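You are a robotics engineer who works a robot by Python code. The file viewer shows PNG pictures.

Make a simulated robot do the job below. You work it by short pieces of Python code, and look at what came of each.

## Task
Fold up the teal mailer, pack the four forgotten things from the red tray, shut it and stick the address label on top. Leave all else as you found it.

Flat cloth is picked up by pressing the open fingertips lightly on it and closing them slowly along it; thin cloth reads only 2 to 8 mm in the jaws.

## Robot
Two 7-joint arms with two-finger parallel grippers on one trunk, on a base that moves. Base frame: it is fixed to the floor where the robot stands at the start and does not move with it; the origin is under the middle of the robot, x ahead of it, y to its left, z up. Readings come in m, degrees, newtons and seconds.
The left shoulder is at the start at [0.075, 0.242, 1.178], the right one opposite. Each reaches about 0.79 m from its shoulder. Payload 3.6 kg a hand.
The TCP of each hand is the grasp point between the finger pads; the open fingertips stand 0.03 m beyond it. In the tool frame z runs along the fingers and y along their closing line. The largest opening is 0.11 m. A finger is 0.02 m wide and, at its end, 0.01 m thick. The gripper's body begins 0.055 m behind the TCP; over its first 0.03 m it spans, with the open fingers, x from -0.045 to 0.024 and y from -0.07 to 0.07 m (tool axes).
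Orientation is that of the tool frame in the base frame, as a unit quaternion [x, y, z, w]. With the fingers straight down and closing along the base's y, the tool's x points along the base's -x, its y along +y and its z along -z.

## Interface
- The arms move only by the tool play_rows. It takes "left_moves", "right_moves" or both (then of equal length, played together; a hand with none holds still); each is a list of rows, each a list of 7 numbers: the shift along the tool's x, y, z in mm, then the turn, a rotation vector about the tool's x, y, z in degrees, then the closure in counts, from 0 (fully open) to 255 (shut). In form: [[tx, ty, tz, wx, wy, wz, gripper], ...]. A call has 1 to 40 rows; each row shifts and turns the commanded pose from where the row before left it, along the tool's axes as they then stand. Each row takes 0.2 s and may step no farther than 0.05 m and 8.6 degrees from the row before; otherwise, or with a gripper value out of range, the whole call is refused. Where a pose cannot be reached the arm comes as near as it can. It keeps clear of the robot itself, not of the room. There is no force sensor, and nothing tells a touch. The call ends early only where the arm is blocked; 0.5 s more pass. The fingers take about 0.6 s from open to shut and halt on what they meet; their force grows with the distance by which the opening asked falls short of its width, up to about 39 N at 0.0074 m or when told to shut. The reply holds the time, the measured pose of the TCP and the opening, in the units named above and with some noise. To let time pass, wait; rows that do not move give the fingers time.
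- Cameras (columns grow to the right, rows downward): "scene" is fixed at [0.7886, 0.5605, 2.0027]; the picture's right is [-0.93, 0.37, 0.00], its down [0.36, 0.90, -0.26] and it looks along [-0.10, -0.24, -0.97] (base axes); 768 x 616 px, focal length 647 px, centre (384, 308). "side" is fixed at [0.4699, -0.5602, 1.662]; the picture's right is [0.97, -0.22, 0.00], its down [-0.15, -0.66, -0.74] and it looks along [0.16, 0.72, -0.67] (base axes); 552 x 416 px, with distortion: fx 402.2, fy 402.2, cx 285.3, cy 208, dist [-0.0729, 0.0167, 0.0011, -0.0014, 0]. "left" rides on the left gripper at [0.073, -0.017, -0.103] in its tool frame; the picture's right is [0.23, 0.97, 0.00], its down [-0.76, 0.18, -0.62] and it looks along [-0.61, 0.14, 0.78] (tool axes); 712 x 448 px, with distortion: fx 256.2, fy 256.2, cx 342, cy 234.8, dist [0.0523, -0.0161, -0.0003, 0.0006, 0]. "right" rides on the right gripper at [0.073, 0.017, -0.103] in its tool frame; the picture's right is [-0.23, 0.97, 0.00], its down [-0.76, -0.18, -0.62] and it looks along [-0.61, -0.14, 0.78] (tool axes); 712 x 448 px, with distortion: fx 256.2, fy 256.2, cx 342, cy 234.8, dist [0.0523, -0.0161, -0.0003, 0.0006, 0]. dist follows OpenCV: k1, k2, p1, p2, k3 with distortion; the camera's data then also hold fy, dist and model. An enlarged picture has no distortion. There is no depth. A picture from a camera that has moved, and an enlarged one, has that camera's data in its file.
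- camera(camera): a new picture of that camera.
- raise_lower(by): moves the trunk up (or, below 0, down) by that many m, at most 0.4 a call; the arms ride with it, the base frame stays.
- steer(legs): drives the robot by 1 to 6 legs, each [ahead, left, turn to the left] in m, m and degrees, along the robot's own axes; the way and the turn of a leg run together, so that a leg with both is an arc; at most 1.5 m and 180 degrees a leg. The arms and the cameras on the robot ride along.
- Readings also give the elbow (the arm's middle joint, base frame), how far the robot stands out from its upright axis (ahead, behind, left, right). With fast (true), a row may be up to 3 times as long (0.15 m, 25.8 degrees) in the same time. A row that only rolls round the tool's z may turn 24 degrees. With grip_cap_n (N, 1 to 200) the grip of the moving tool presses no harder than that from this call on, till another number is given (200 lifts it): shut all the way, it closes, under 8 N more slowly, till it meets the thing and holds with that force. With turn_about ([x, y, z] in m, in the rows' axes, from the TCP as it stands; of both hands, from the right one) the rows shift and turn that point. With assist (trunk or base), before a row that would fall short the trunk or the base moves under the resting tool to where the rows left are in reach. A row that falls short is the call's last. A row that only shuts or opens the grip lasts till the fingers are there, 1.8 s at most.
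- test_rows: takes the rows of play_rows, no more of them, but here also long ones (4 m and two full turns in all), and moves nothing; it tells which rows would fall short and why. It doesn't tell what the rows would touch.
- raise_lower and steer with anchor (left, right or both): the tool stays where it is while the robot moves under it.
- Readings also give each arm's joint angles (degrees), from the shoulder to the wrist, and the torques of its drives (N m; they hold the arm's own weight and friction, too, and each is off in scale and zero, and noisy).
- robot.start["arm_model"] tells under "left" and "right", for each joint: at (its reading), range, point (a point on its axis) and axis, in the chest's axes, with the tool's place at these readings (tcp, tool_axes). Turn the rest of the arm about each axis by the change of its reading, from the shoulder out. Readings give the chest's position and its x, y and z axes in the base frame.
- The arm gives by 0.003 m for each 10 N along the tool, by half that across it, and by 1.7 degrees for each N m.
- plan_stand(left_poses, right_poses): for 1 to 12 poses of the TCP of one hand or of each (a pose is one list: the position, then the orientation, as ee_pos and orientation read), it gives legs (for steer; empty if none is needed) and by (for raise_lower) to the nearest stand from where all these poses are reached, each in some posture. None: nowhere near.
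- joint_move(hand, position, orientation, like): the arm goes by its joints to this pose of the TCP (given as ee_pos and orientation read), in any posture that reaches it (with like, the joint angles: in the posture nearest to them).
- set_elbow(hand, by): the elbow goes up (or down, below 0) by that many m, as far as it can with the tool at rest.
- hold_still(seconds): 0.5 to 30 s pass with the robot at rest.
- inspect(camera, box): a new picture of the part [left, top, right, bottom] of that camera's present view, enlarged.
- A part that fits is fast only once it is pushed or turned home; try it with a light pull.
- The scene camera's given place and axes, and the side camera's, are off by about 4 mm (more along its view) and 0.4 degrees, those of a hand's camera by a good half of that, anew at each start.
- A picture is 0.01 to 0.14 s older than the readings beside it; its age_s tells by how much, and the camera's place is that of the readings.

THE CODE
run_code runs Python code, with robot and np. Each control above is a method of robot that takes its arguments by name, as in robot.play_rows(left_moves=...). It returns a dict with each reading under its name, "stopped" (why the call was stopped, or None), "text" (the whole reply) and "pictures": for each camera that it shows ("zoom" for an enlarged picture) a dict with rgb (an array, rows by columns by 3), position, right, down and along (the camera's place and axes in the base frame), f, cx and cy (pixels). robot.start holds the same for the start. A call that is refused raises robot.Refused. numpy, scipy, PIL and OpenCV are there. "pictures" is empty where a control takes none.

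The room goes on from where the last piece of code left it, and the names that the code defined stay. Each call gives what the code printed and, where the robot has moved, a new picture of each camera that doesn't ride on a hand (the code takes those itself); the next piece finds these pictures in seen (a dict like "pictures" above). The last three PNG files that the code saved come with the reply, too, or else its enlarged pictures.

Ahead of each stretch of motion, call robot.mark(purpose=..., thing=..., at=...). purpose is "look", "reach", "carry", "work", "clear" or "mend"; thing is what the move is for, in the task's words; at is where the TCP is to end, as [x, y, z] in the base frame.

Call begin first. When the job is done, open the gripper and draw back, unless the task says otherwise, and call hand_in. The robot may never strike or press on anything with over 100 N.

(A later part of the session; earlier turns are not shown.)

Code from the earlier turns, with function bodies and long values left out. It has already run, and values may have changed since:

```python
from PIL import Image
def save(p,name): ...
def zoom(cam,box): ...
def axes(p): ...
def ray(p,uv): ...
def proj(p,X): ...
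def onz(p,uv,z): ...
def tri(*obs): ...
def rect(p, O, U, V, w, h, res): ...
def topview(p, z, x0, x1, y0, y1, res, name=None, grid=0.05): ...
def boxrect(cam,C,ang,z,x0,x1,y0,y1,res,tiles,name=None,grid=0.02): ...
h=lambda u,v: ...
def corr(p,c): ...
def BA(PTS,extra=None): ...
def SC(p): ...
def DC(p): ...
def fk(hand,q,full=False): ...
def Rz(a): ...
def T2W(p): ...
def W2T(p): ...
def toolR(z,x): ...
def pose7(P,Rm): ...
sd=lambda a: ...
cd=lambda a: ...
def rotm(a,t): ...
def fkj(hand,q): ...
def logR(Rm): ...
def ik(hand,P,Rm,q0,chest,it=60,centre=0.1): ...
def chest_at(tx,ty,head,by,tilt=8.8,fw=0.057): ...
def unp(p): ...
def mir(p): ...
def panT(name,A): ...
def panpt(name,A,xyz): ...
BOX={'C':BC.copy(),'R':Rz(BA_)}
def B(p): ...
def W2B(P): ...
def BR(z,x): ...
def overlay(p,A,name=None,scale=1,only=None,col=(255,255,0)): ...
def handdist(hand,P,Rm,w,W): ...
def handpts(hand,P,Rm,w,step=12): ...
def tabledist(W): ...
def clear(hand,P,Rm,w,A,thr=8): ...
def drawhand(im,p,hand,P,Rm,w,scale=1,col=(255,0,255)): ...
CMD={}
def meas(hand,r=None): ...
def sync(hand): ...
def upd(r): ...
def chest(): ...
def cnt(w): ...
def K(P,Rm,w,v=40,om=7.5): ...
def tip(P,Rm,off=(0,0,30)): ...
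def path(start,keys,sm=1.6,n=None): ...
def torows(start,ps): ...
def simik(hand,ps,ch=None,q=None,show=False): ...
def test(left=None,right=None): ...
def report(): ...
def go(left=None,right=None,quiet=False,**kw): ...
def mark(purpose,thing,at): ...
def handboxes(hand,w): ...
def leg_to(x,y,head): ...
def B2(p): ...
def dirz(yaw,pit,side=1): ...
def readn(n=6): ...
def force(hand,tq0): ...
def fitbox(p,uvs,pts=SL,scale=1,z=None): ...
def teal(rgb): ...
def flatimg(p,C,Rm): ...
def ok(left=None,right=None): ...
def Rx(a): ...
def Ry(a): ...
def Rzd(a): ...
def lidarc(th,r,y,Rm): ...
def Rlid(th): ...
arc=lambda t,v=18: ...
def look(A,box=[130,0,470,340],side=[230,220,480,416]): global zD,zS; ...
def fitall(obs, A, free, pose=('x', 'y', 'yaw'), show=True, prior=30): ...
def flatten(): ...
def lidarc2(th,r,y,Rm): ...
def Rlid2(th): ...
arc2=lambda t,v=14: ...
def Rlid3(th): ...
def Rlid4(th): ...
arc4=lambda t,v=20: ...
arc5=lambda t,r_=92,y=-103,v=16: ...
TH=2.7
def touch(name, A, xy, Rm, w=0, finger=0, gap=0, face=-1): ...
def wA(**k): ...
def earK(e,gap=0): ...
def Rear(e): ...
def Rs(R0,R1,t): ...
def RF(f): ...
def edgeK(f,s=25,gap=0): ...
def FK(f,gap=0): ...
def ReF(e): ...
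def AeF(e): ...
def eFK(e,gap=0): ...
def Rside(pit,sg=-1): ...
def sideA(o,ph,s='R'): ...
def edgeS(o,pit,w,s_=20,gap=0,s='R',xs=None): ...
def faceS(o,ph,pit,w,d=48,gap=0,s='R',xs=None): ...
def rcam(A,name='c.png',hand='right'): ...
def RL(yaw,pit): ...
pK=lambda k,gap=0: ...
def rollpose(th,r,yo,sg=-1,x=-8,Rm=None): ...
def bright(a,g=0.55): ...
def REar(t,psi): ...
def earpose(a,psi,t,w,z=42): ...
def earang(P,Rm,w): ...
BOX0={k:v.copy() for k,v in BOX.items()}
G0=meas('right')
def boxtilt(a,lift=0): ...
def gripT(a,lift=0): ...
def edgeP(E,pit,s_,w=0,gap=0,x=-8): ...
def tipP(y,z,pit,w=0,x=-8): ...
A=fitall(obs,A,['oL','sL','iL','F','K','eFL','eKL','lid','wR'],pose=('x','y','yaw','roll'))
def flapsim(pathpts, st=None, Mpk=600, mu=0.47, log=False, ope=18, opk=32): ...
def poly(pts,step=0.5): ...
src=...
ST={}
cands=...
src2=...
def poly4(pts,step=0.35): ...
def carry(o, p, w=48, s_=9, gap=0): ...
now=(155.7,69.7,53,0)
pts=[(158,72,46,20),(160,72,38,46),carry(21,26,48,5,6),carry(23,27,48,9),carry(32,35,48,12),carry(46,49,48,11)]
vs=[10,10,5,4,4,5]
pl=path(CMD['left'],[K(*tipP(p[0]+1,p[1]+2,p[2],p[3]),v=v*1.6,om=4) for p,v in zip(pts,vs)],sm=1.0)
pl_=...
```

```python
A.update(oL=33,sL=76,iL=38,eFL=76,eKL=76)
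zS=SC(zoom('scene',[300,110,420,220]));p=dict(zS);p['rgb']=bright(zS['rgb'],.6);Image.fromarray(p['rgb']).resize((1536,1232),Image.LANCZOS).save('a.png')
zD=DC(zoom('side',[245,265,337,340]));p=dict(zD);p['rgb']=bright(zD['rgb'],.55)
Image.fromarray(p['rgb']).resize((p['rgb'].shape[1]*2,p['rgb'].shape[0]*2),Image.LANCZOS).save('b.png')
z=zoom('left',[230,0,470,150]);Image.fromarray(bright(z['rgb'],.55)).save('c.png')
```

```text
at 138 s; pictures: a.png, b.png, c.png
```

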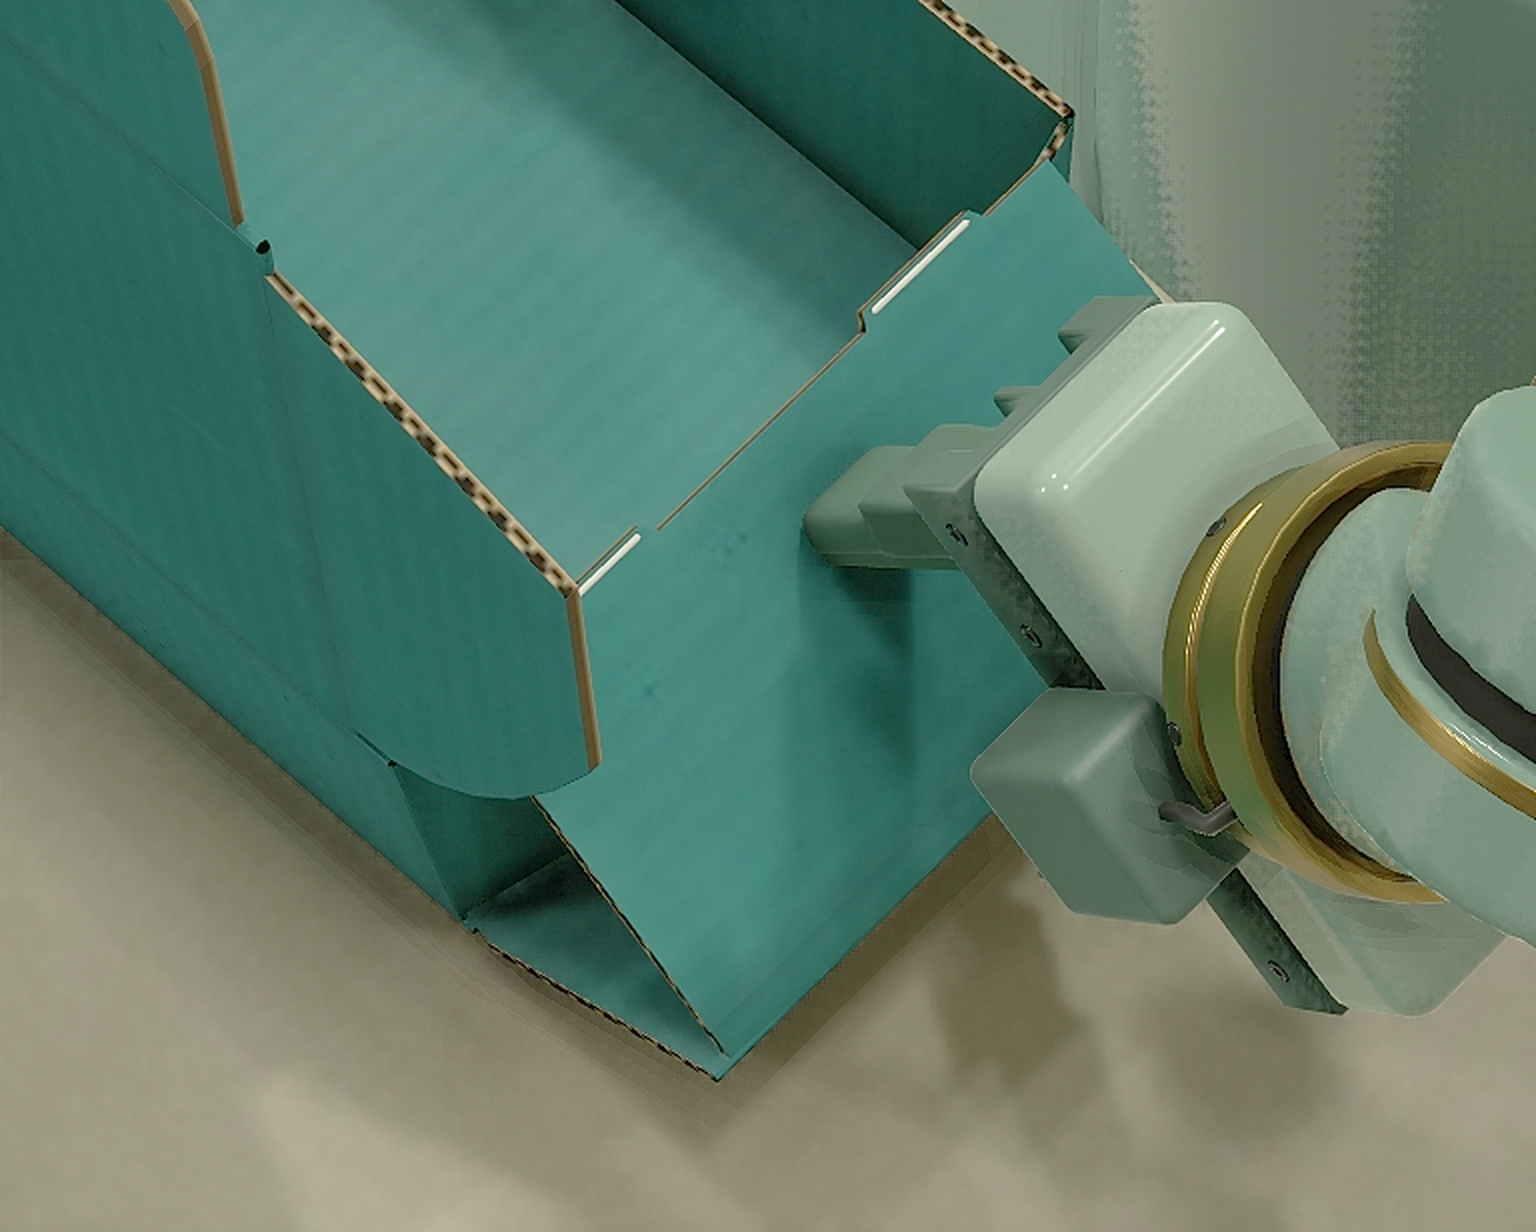

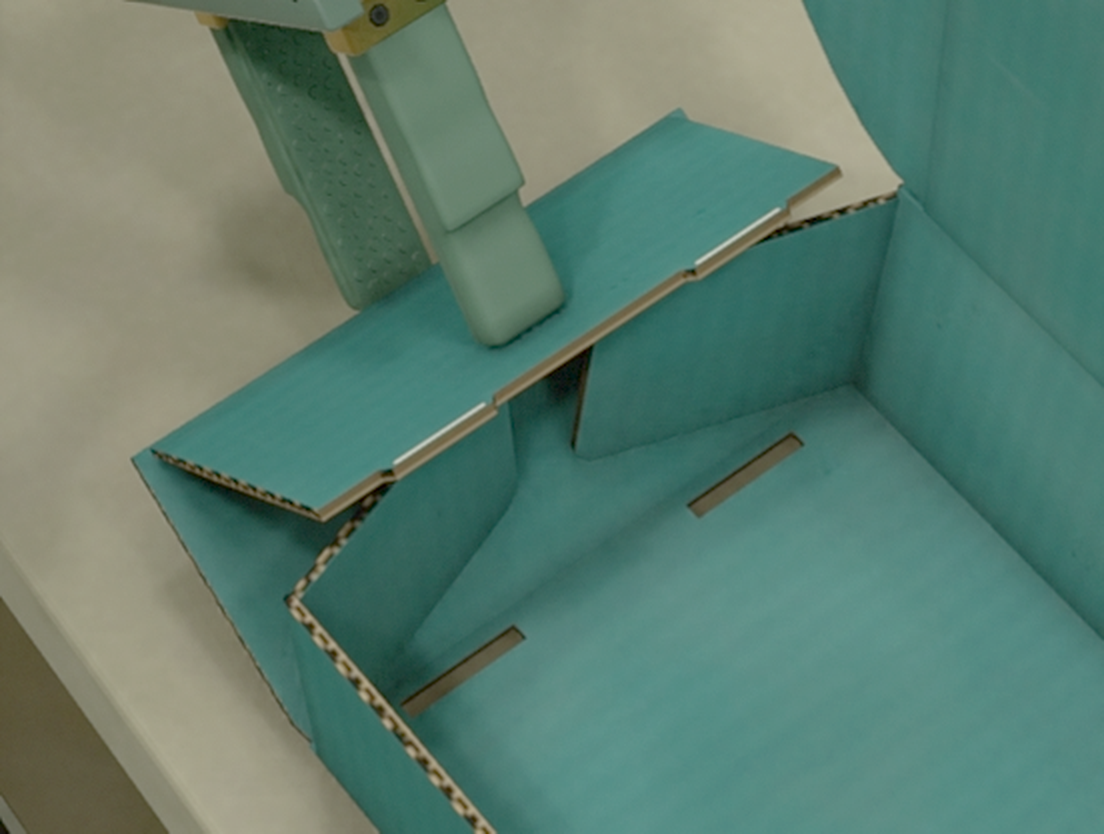

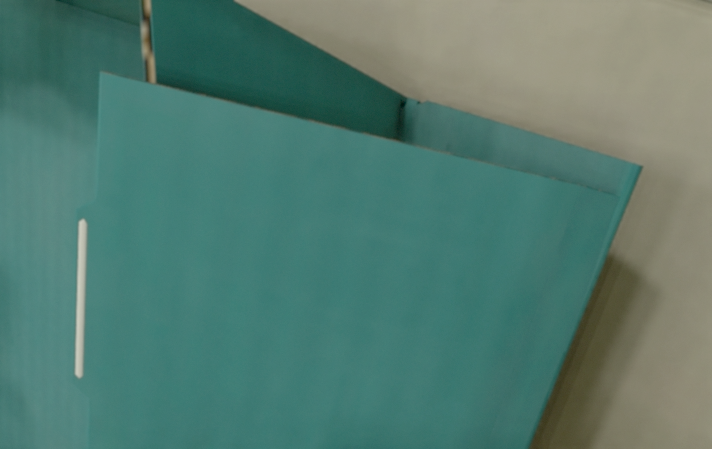

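```python
obs=[(zS,2,'oL',(76.5,189.5,-TH),(716,1079)),(zS,2,'oL',(76.5,118,-TH),(472,932)),(zS,2,'iL',(73.5,196,-TH),(730,1052)),(zS,2,'iL',(-71,265.5,-TH),(1050,162)),
(zS,2,'F',(-147.5,115,-TH/2),(1068,113)),(zS,2,'K',(147,115,-TH),(391,764)),
(zD,2,'oL',(-76.5,189.5,-TH/2),(135,460)),(zD,2,'oL',(76.5,189.5,-TH/2),(680,112)),(zD,2,'iL',(-71,265.5,-TH),(318,510)),(zD,2,'iL',(71,265.5,-TH),(836,166)),
(zD,2,'F',(-147.5,115,-TH/2),(292,598)),(zD,2,'K',(148,115,0),(900,189)),(zD,2,'base',(76.5,115,0),(853,384)),
(zD,2,'base',(41,112,0),(746,475)),(zD,2,'base',(-41,112,0),(462,671)),
(zD,2,'eKL',(84,187,0),(578,448)),(zD,2,'eFL',(-84,187,0),(517,478)),
(pl_,2,'oL',(-76.5,189.5,-TH),(894,112)),(pl_,2,'iL',(-71,265.5,-TH),(527,47)),(pl_,2,'oL',(-76.5,118,-TH),(745,68))]
A3=fitall(obs,A,['oL','sL','iL','F','K','eFL','eKL'],pose=('x','y','z','yaw','roll'))
P,Rm=meas('left')
print('lower inner',W2B(P+Rm@np.array([0,25,30])/1000).round(1),'upper outer',W2B(P+Rm@np.array([0,-35,30])/1000).round(1))
print('apex',panpt('oL',A3,[0,189.5,-TH]).round(1),panpt('iL',A3,[[0,196,-TH],[0,265.5,0]]).round(1))
for n,sg in (('eFL',-1),('eKL',1)):
    q=panpt(n,A3,[[sg*80,184,-TH],[sg*143,162,-TH]]);print(n,q.round(1),np.degrees(np.arctan2(q[0,2],q[0,1]-118)).round(1))
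overlay(zD,A3,'b.png',2);overlay(zS,A3,'a.png',2)
BOX['C']=BOX0['C'].copy();BOX['R']=BOX0['R'].copy()
```

```text
pose {'x': 2.9, 'y': -5.4, 'z': 0.2, 'yaw': 0.3, 'roll': 1.1} {'K': 84.7, 'wR': 8.0, 'lid': 0.5, 'eKL': 73.6, 'eKR': 90.0, 'F': 84.0, 'eFL': 73.3, 'eFR': 90.0, 'oR': 90.0, 'sR': 90.0, 'iR': 90.0, 'oL': 27.3, 'sL': 72.7, 'iL': 46.2} T [0.1091 0.1076 0.8032] yaw 25.3 
res [[5.0, -6.0], [5.0, -2.0], [-4.0, -18.0], [-3.0, 1.0], [-3.0, -2.0], [-4.0, 0.0], [6.0, -1.0], [-5.0, 4.0], [-2.0, -1.0], [-2.0, -1.0], [-4.0, -1.0], [-5.0, -2.0], [1.0, -1.0], [0.0, -2.0], [0.0, 0.0], [-4.0, 2.0], [-3.0, 7.0], [-3.0, 18.0], [17.0, 14.0], [1.0, 14.0]]
lower inner [ -4.8 180.3  35.5] upper outer [ -4.8 134.5  74.2]
apex [[  0.  182.4  30.3]] [[  0.  181.4  40. ]
 [  0.  122.1  76.3]]
eFL [[-11.7 136.7   9.5]
 [-39.2 130.4  70. ]] 27.0
eKL [[ 11.4 136.3   8.7]
 [ 38.2 130.1  69.5]] 25.5
at 138 s; pictures: b.png, a.png
```

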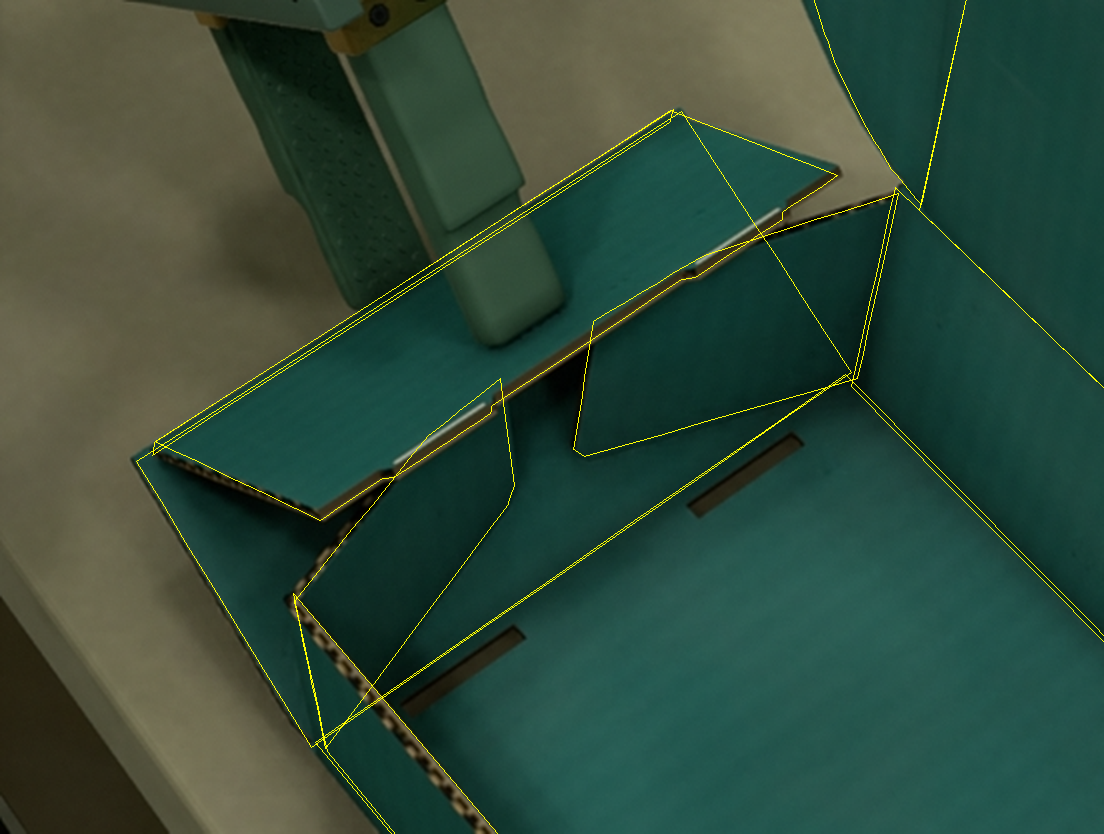

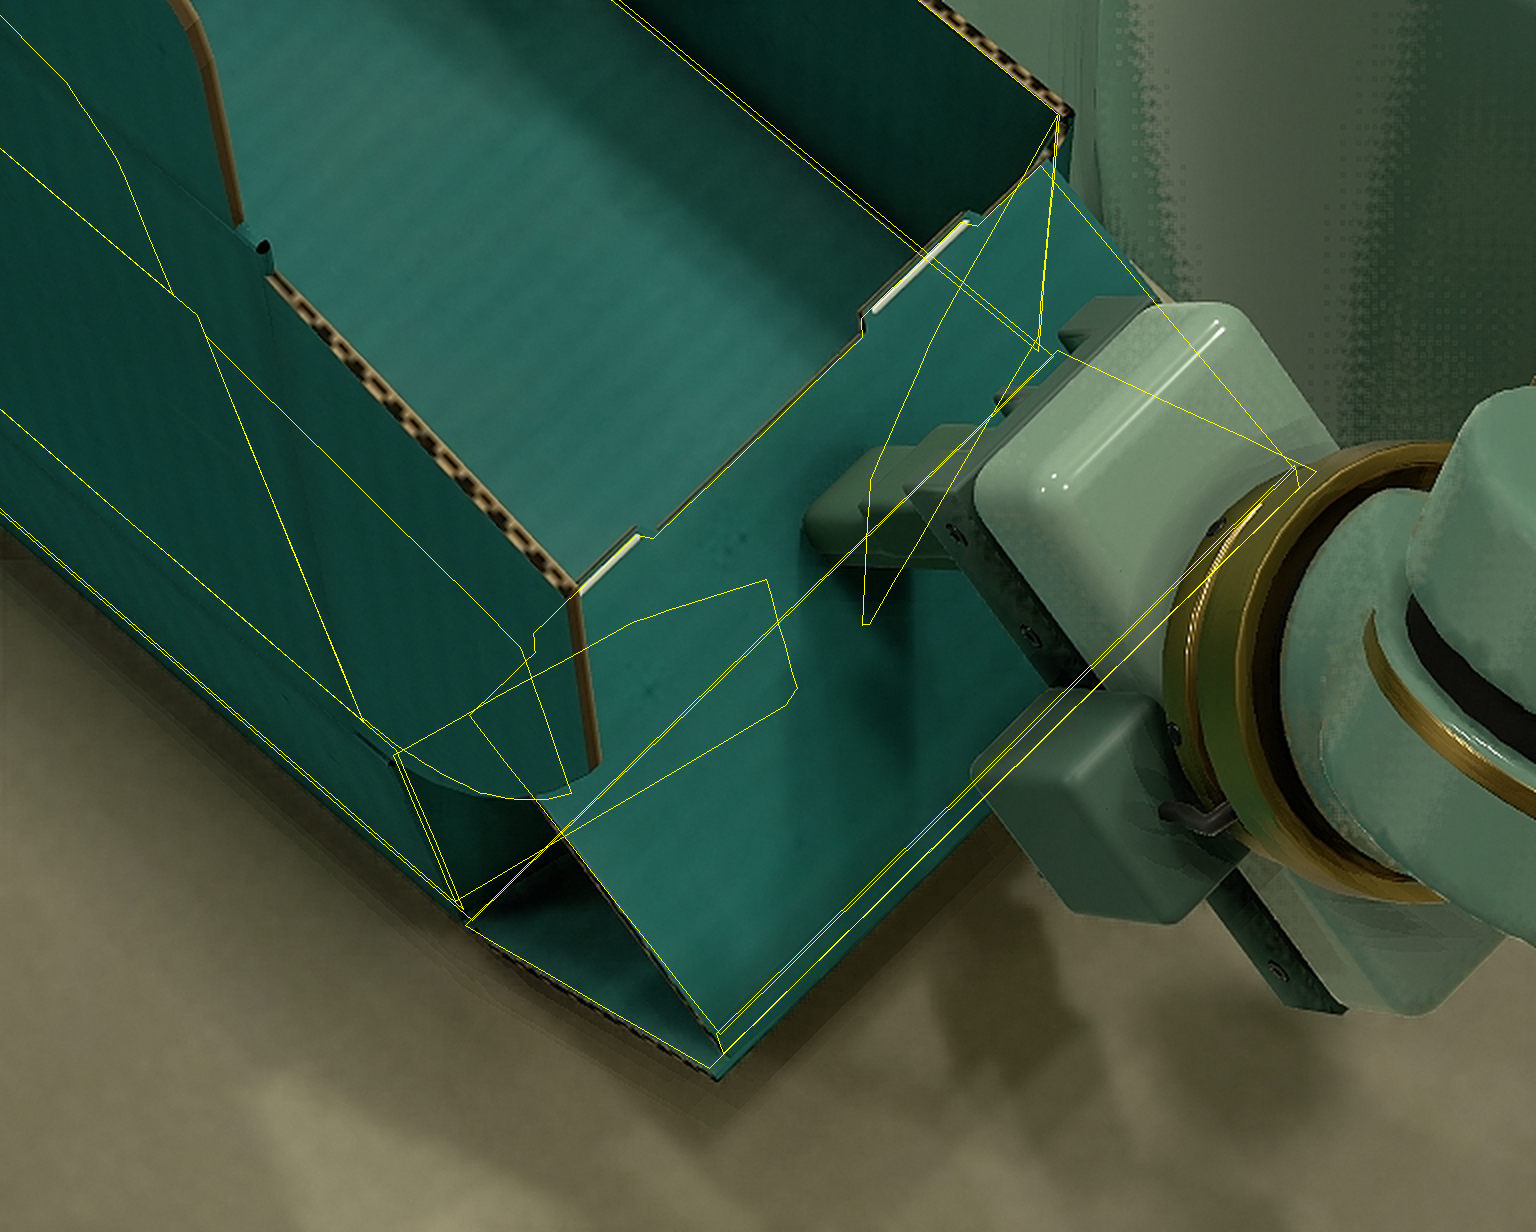

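```python
ks=[K(*tipP(140,80,47,46),v=10),K(*tipP(175,80,44,20),v=18),K(*tipP(210,66,40,0),v=18),K(*tipP(232,45,37,0),v=15)]
pl=path(CMD['left'],ks,sm=1.2)
Pq=G0[0].copy()
pr_=[CMD['right']]*3+path(CMD['right'],[K(Pq+np.array([0,0,-.002]),G0[1],0,om=0.6),K(Pq+np.array([0,0,-.007]),G0[1],0,v=2)],sm=1.0)
pr_+=[pr_[-1]]*max(1,len(pl)-len(pr_))
pr_+=path(pr_[-1],[K(Pq+np.array([0,0,-.001]),G0[1],0,v=3)],sm=1.0)
Po=Pq+BOX0['R']@np.array([0,5,0])/1000
pr_+=path(pr_[-1],[K(Pq,G0[1],14,v=3),K(Po,G0[1],30,v=2.5)],sm=1.0)
print(len(pl),len(pr_))
if ok(left=pl,right=pr_):
    mark('mend','teal mailer: ease off the jammed left flap, press the right wall home',pl[-1][0])
    go(left=pl,right=pr_)
    A.update(oL=10,sL=26,iL=10,eFL=72,eKL=72,F=86,K=87,lid=2)
    look(A); z=zoom('right',[270,30,420,180]);Image.fromarray(bright(z['rgb'])).save('c.png')
```

```text
9 19
left 9 rows: every row is in reach | own (array([ 30.,  65., -37.,  89., 144., -77.,  23.]), array([ 0. ,  0. , 20.4,  5.1]))
right 19 rows: every row is in reach | own (array([  81.,   18.,  -89.,   89.,  105., -103.,   97.]), array([ 0. ,  0. , 40.9,  1.6]))
t 141.5 rows 19
left B [ -6.6 262.7  51.1] err mm [ 1.4  0.7 -4. ] deg [-0.2 -0.3  0.1] w 0.0 q [40, 69, -53, 89, 149, -71, 16]
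right B [  -9.5 -111.9   57.5] err mm [-0.6 -0.8 -0.4] deg [ 0.3 -0.2  0.2] w 30.5 q [79, 18, -87, 90, 104, -105, 98]
at 142 s; pictures: scene, side, a.png, b.png, c.png
```

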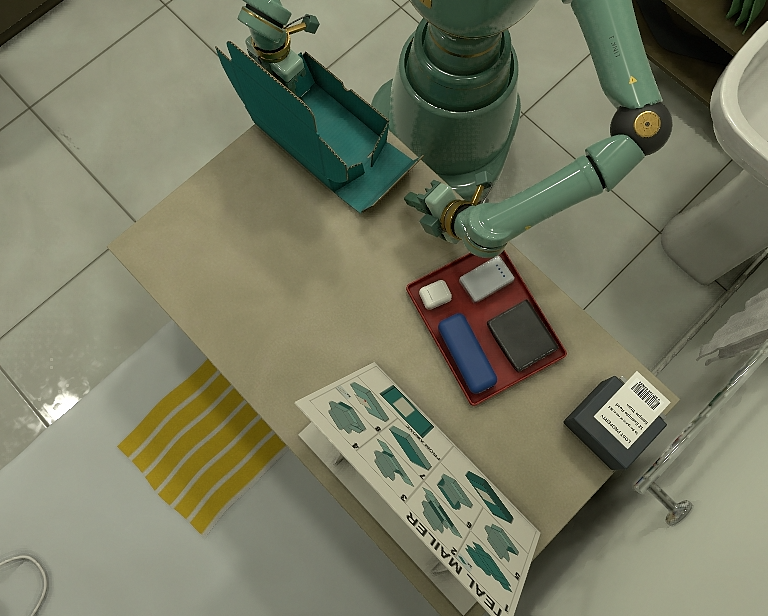

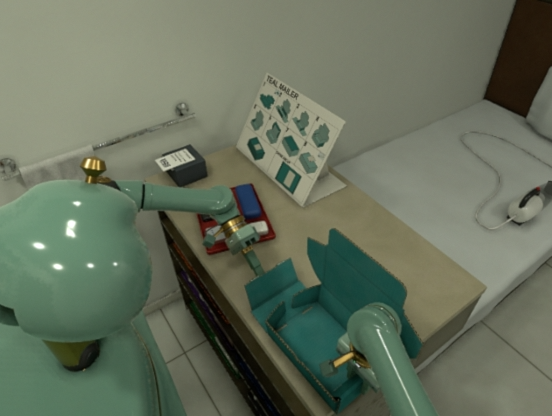

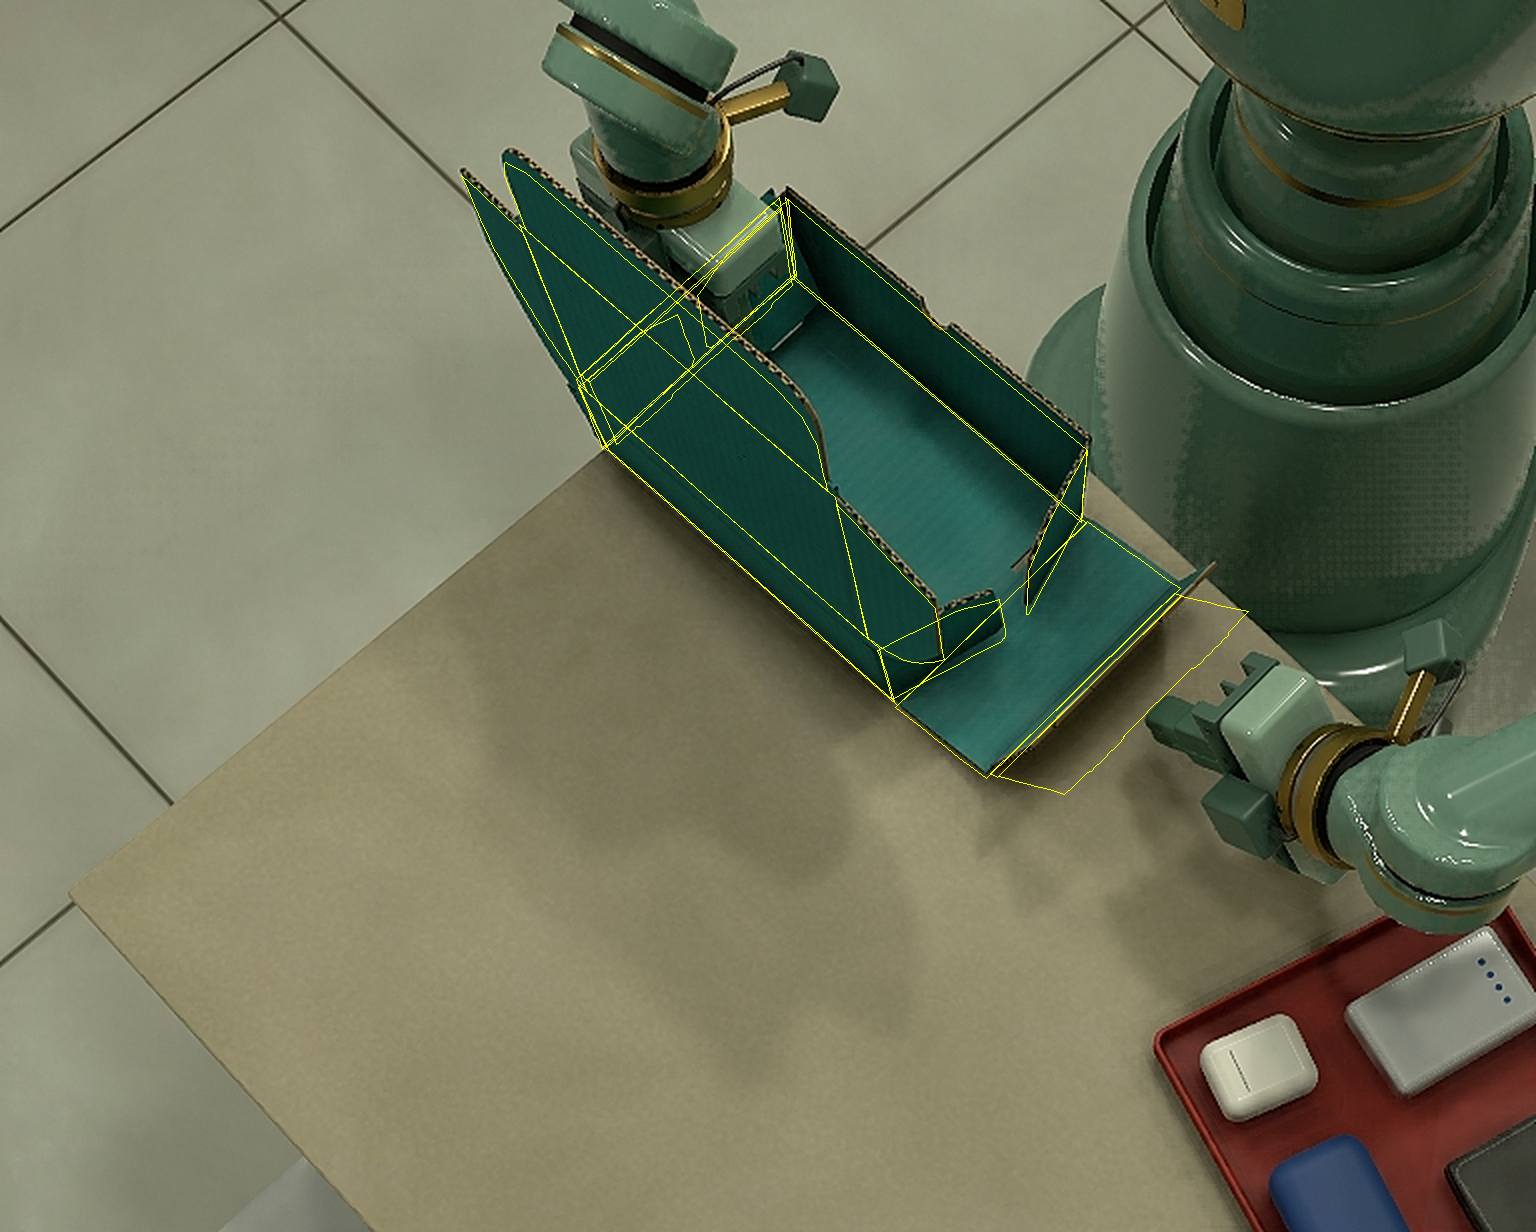

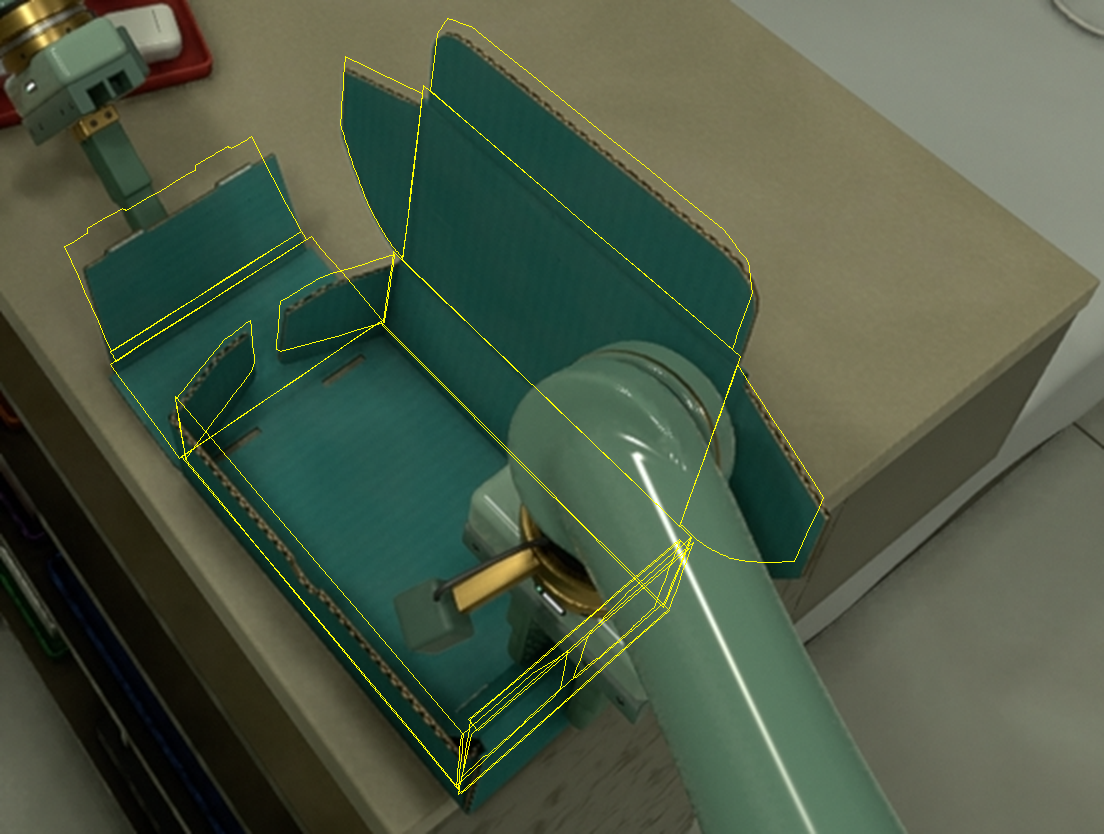

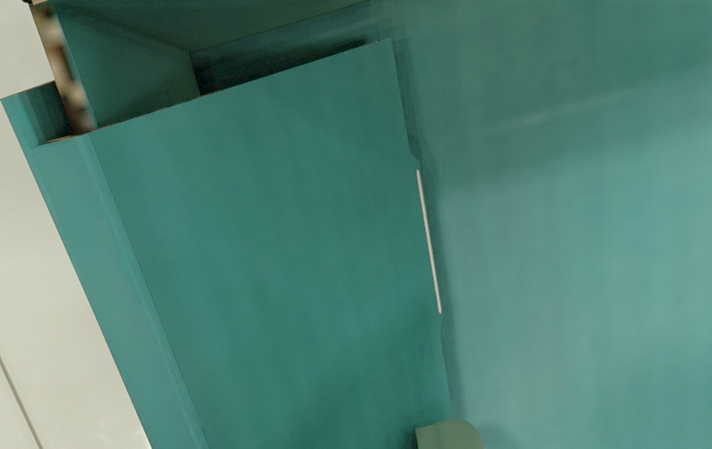

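```python
A.update(oL=8,sL=40,iL=22,oR=86,sR=85,iR=72)
obs=[(zS,2,'oL',(76.5,189.5,-TH),(987,773)),(zS,2,'oL',(-76.5,189.5,0),(1181,585)),(zS,2,'F',(-147.5,-115,-TH/2),(787,189)),(zS,2,'F',(-147.5,115,-TH/2),(1090,438)),(zS,2,'iL',(-71,265.5,-TH/2),(1213,563)),
 (zS,2,'eFL',(-84,187,-TH/2),(1026,604)),(zS,2,'eKL',(130,187,-TH/2),(991,592)),(zS,2,'wL',(269,169,-TH/2),(938,610)),(zS,2,'wR',(269,-169,-TH/2),(463,171)),(zS,2,'oR',(-76.5,-189.5,-TH/2),(771,190)),
 (zD,2,'base',(41,112,0),(344,369)),(zD,2,'base',(-41,112,0),(243,441)),(zD,2,'iL',(-71,265.5,0),(85,268)),(zD,2,'iL',(71,265.5,0),(272,154)),(zD,2,'oL',(-76.5,189.5,0),(111,376)),(zD,2,'F',(-147.5,115,-TH/2),(172,417)),
 (zD,2,'oR',(-76.5,-189.5,-TH/2),(481,750)),(zD,2,'wL',(269,169,-TH/2),(345,68)),(zD,2,'K',(148,115,0),(398,264)),(zD,2,'eFL',(-130,187,-TH/2),(247,333)),(zD,2,'eKL',(130,187,-TH/2),(283,311))]
A=fitall(obs,A,['oL','iL','F','K','lid','eFL','eKL','oR','wR'])
report()
print('table edge in box y at x=-76,76:',[W2B(T2W([tx,0.0,0.803]))[:2].round() for tx in (0.03,0.18)])
```

```text
pose {'x': -0.5, 'y': -5.4, 'yaw': 0.4} {'K': 85.3, 'wR': 9.4, 'lid': 5.3, 'eKL': 74.5, 'eKR': 90.0, 'F': 84.3, 'eFL': 72.9, 'eFR': 90.0, 'oR': 89.1, 'sR': 85.0, 'iR': 72.0, 'oL': 7.1, 'sL': 40.0, 'iL': 22.4} T [0.106  0.1089 0.803 ] yaw 25.4 
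res [[2.0, -0.0], [-4.0, -1.0], [-1.0, -3.0], [-1.0, -2.0], [3.0, 0.0], [-0.0, -1.0], [3.0, -4.0], [-3.0, -12.0], [-2.0, -4.0], [-1.0, -1.0], [-1.0, -3.0], [-6.0, -1.0], [-0.0, 2.0], [3.0, 0.0], [0.0, -1.0], [-1.0, -6.0], [1.0, -2.0], [0.0, -4.0], [-1.0, -6.0], [1.0, -5.0], [1.0, -2.0]]
left B [ -2.2 267.4  51.1] err mm [ 1.4  0.7 -4. ] deg [-0.2 -0.3  0.1] w 0.0 q [40, 69, -53, 89, 149, -71, 16]
right B [  -7.4 -107.1   57.5] err mm [-0.6 -0.8 -0.4] deg [ 0.3 -0.2  0.2] w 30.5 q [79, 18, -87, 90, 104, -105, 98]
table edge in box y at x=-76,76: [array([ -82., -105.]), array([  68., -113.])]
at 142 s; pictures: none, as the robot has not moved
```

```python
sync('right')
def Rtilt(a): return BR([sd(a),0,-cd(a)],[-cd(a),0,-sd(a)])
def tiltP(x,y,z,a,w): Rm=Rtilt(a);return tip(B([x,y,z]),Rm),Rm,w
ks=[K(*tiltP(6,-107,26,19,30),om=6),K(*tiltP(22,-107,27.5,38,28),om=6)]
p1=path(CMD['right'],ks,sm=1.2)
p2=path(p1[-1],[K(*tiltP(22,-106,27.5,38,0),v=3)],sm=1.0);p2=path(p1[-1],[K(*tiltP(22,-105,27.5,38,0),v=0.6)],sm=1.0)
p3=path(p2[-1],[K(*tiltP(22,-95.5,27,38,0),v=4)],sm=1.0)
pr_=p1+p2+[p2[-1]]+p3
for p in pr_: print(W2B(p[0]+p[1]@np.array([0,0,.03])).round(),round(p[2]),'edge',W2B(p[0]+p[1]@np.array([.024,0,-.055])).round(),[c for c in clear('right',*p,A,9) if '/f' not in c and '/r' not in c])
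if ok(right=pr_):
    mark('work','teal mailer: press the right inner wall out and its top down',pr_[-1][0])
    go(right=pr_,grip_cap_n=12)
    BOX['C']=B([0,20,0]);A.update(oR=90,sR=85,iR=95)
    look(A); pr=rcam(A,'c.png','right')
```

```text
[  -6. -107.   27.] 30 edge [ -34. -107.  111.] []
[  -2. -107.   27.] 30 edge [ -37. -107.  107.] []
[   2. -107.   26.] 30 edge [ -41. -107.  103.] []
[   6. -107.   26.] 30 edge [ -44. -107.   98.] []
[  11. -107.   26.] 29 edge [ -46. -107.   93.] []
[  16. -107.   27.] 29 edge [ -48. -107.   88.] []
[  20. -107.   27.] 28 edge [ -49. -107.   82.] []
[  22. -107.   27.] 28 edge [ -49. -107.   80.] []
[  22. -107.   27.] 25 edge [ -49. -107.   80.] []
[  22. -106.   27.] 18 edge [ -49. -106.   80.] []
[  22. -106.   27.] 10 edge [ -49. -106.   80.] []
[  22. -105.   27.] 3 edge [ -49. -105.   80.] []
[  22. -105.   27.] 0 edge [ -49. -105.   80.] []
[  22. -105.   27.] 0 edge [ -49. -105.   80.] []
[  22. -104.   27.] 0 edge [ -49. -104.   80.] []
[  22. -100.   27.] 0 edge [ -49. -100.   79.] []
[ 22. -97.  27.] 0 edge [-49. -97.  79.] []
[ 22. -96.  27.] 0 edge [-49. -96.  79.] []
right 18 rows: every row is in reach | own (array([  57.,   21.,  -77.,  109.,   48., -104.,  104.]), array([ 0. ,  0. , 34.2,  8.1]))
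t 147.8 rows 18
left B [ -2.2 267.3  50.9] err mm [ 1.3  0.6 -4.2] deg [-0.2 -0.3  0.1] w 0.0 q [40, 69, -53, 89, 149, -71, 16]
right B [  4.9 -94.7  50.1] err mm [ 1.4  0.8 -0.5] deg [-0.1 -0.1 -0.3] w 8.8 q [71, 22, -92, 109, 53, -98, 115]
at 148 s; pictures: scene, side, a.png, b.png, c.png
```

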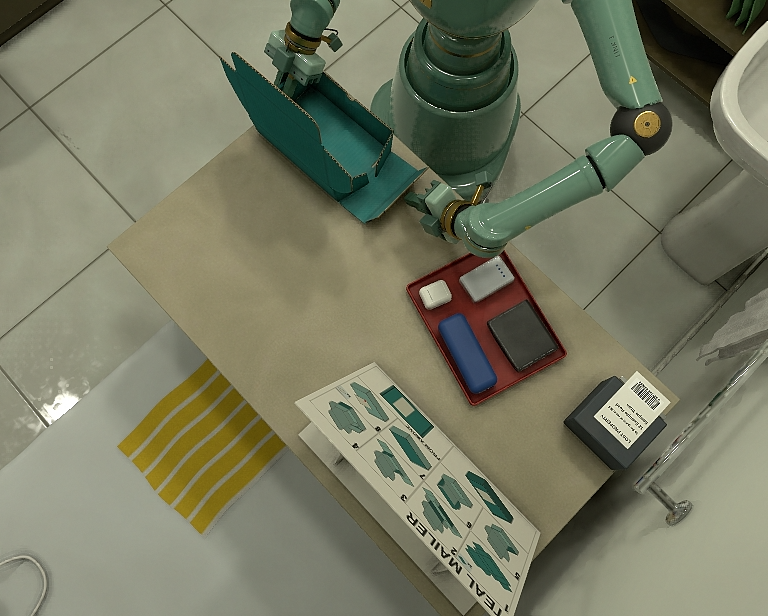

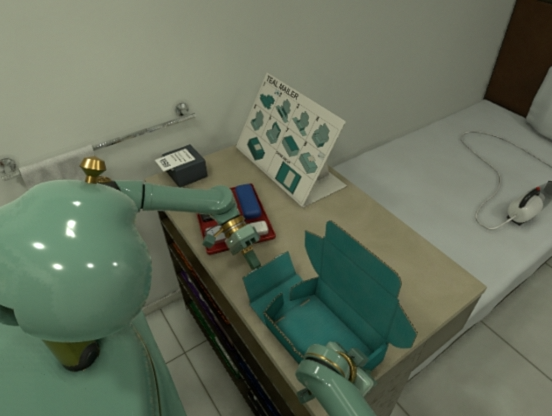

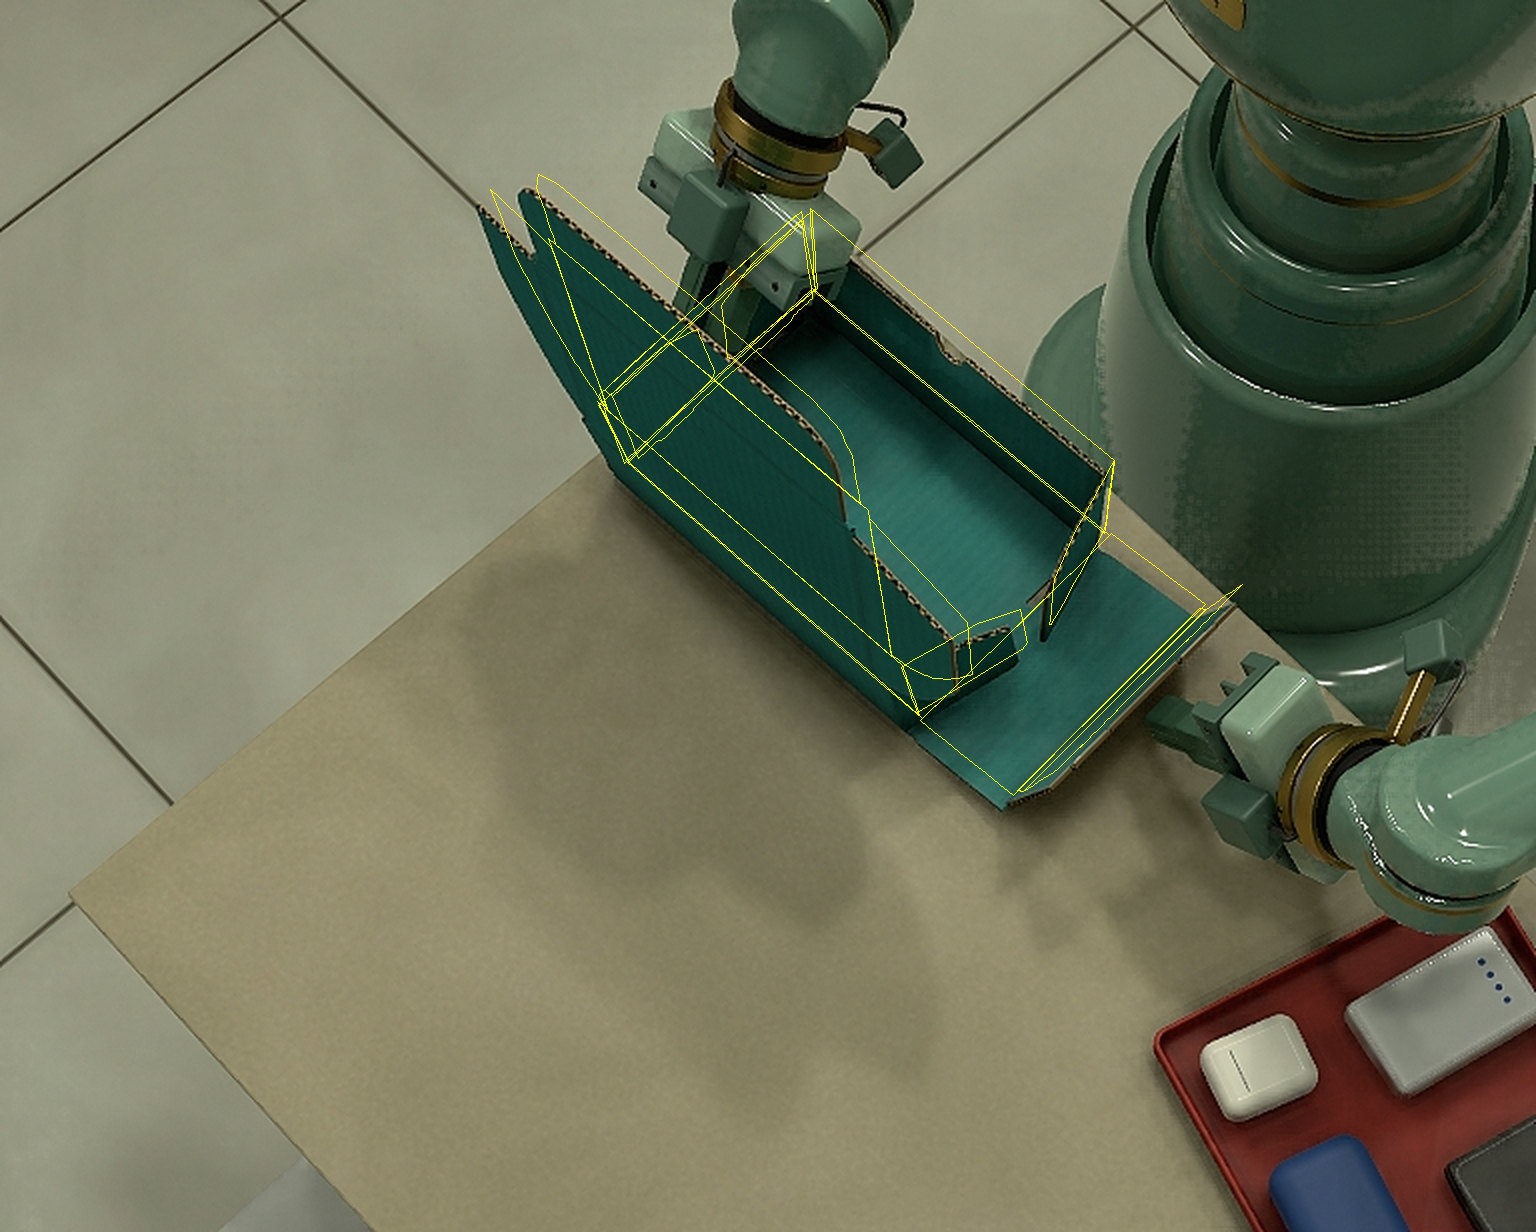

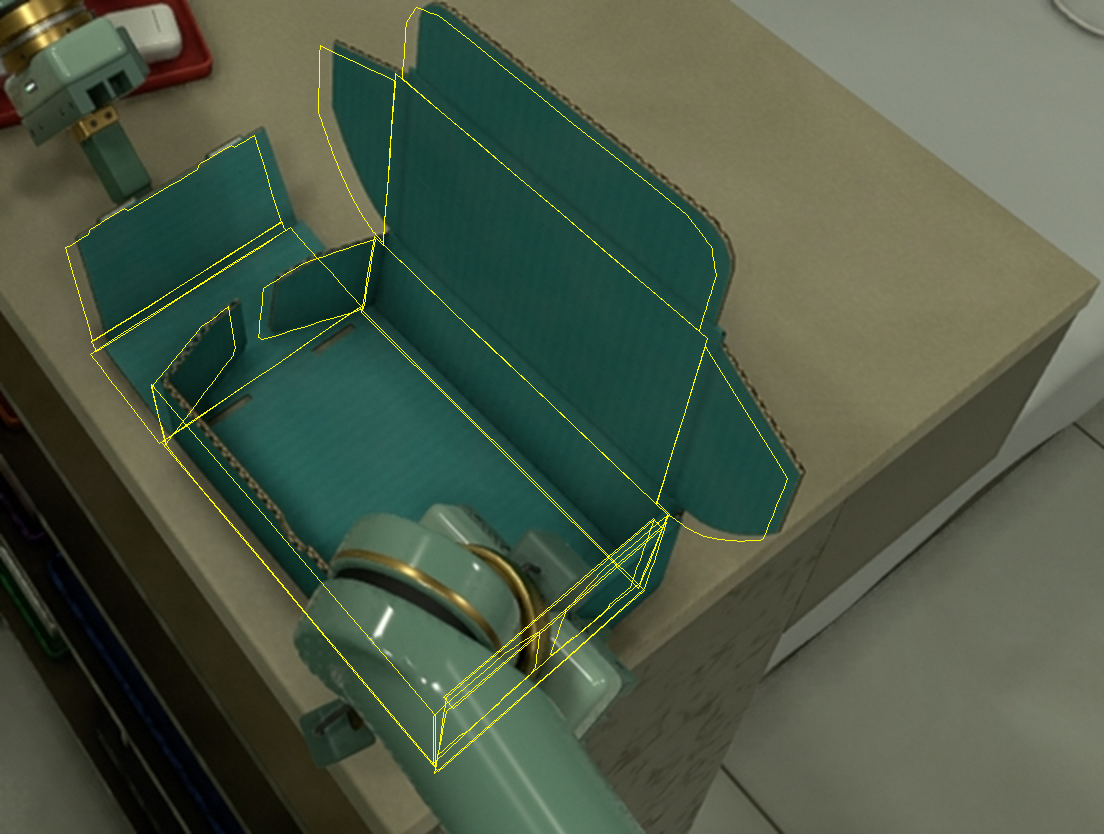

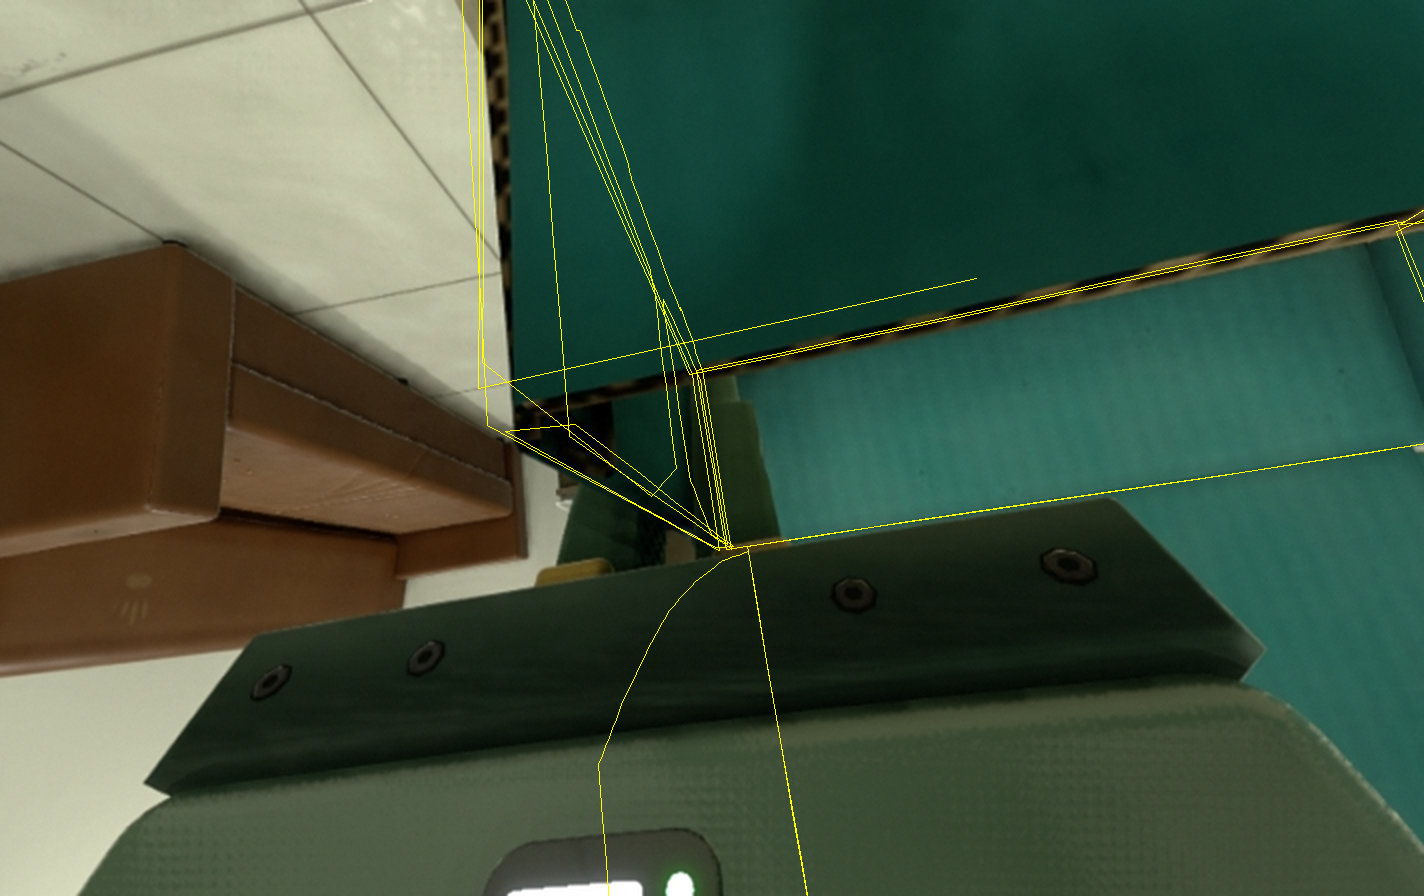

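```python
obs=[(zS,2,'oL',(76.5,189.5,-TH),(1003,809)),(zS,2,'F',(-147.5,115,-TH/2),(1104,474)),(zS,2,'iL',(-71,265.5,-TH/2),(1234,603)),
 (zS,2,'eFL',(-84,187,-TH/2),(1044,640)),(zS,2,'eKL',(130,187,-TH/2),(1008,629)),(zS,2,'wL',(269,169,-TH/2),(956,647)),(zS,2,'wR',(269,-169,-TH/2),(479,208)),
 (zD,2,'base',(41,112,0),(334,338)),(zD,2,'base',(-41,112,0),(233,407)),(zD,2,'iL',(-71,265.5,0),(75,238)),(zD,2,'iL',(71,265.5,0),(262,128)),(zD,2,'F',(-147.5,115,-TH/2),(165,385)),
 (zD,2,'wL',(269,169,-TH/2),(335,42)),(zD,2,'K',(148,115,0),(387,234)),(zD,2,'wR',(269,-169,-TH/2),(803,471)),(zD,2,'oR',(76.5,-189.5,-TH/2),(682,514))]
A=fitall(obs,A,['iL','F','K','lid','wR'])
P0,R0_,_=CMD['right']
pr_=[(P0+np.array([0,0,dz])/1000,R0_,0.) for dz in (-2,-5,-7.5,-9.5,-11,-11,-11)]
if ok(right=pr_):
    mark('work','teal mailer: press the right wall\'s top down so the tabs click',pr_[-1][0])
    r=go(right=pr_)
    print('edge',W2B(meas('right')[0]+meas('right')[1]@np.array([.024,0,-.055])).round(1))
    z=zoom('scene',[275,40,345,110]);Image.fromarray(bright(z['rgb'])).save('a.png')
    z=zoom('right',[230,170,420,300]);Image.fromarray(bright(z['rgb'])).save('c.png')
    z=zoom('left',[80,0,330,220]);Image.fromarray(bright(z['rgb'])).save('b.png')
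```

```text
pose {'x': 9.4, 'y': 4.5, 'yaw': 0.2} {'K': 84.4, 'wR': 10.8, 'lid': 7.1, 'eKL': 74.5, 'eKR': 90.0, 'F': 84.4, 'eFL': 72.9, 'eFR': 90.0, 'oR': 90.0, 'sR': 85.0, 'iR': 95.0, 'oL': 7.1, 'sL': 40.0, 'iL': 19.7} T [0.1153 0.1295 0.803 ] yaw 25.6 
res [[1.0, -1.0], [-1.0, -3.0], [2.0, 0.0], [-4.0, -3.0], [-0.0, -5.0], [-3.0, -10.0], [-2.0, -5.0], [0.0, -3.0], [-3.0, 0.0], [2.0, 0.0], [1.0, -2.0], [-0.0, -9.0], [-1.0, -5.0], [1.0, -7.0], [-2.0, -5.0], [-1.0, -1.0]]
right 7 rows: every row is in reach | own (array([  60.,   22.,  -82.,  107.,   48., -101.,  107.]), array([ 0. ,  0. , 35.6,  2.1]))
t 149.3 rows 7
left B [-12.2 247.5  51. ] err mm [ 0.8  0.7 -4.1] deg [-0.3 -0.4  0.2] w 0.0 q [40, 69, -53, 89, 149, -71, 16]
right B [  -6.6 -114.4   45.4] err mm [0.7 1.1 5.8] deg [-0.1 -0.4 -0.3] w 9.1 q [70, 22, -92, 108, 52, -98, 115]
edge [ -59.6 -113.9   73.6]
at 149 s; pictures: scene, side, a.png, c.png, b.png
```

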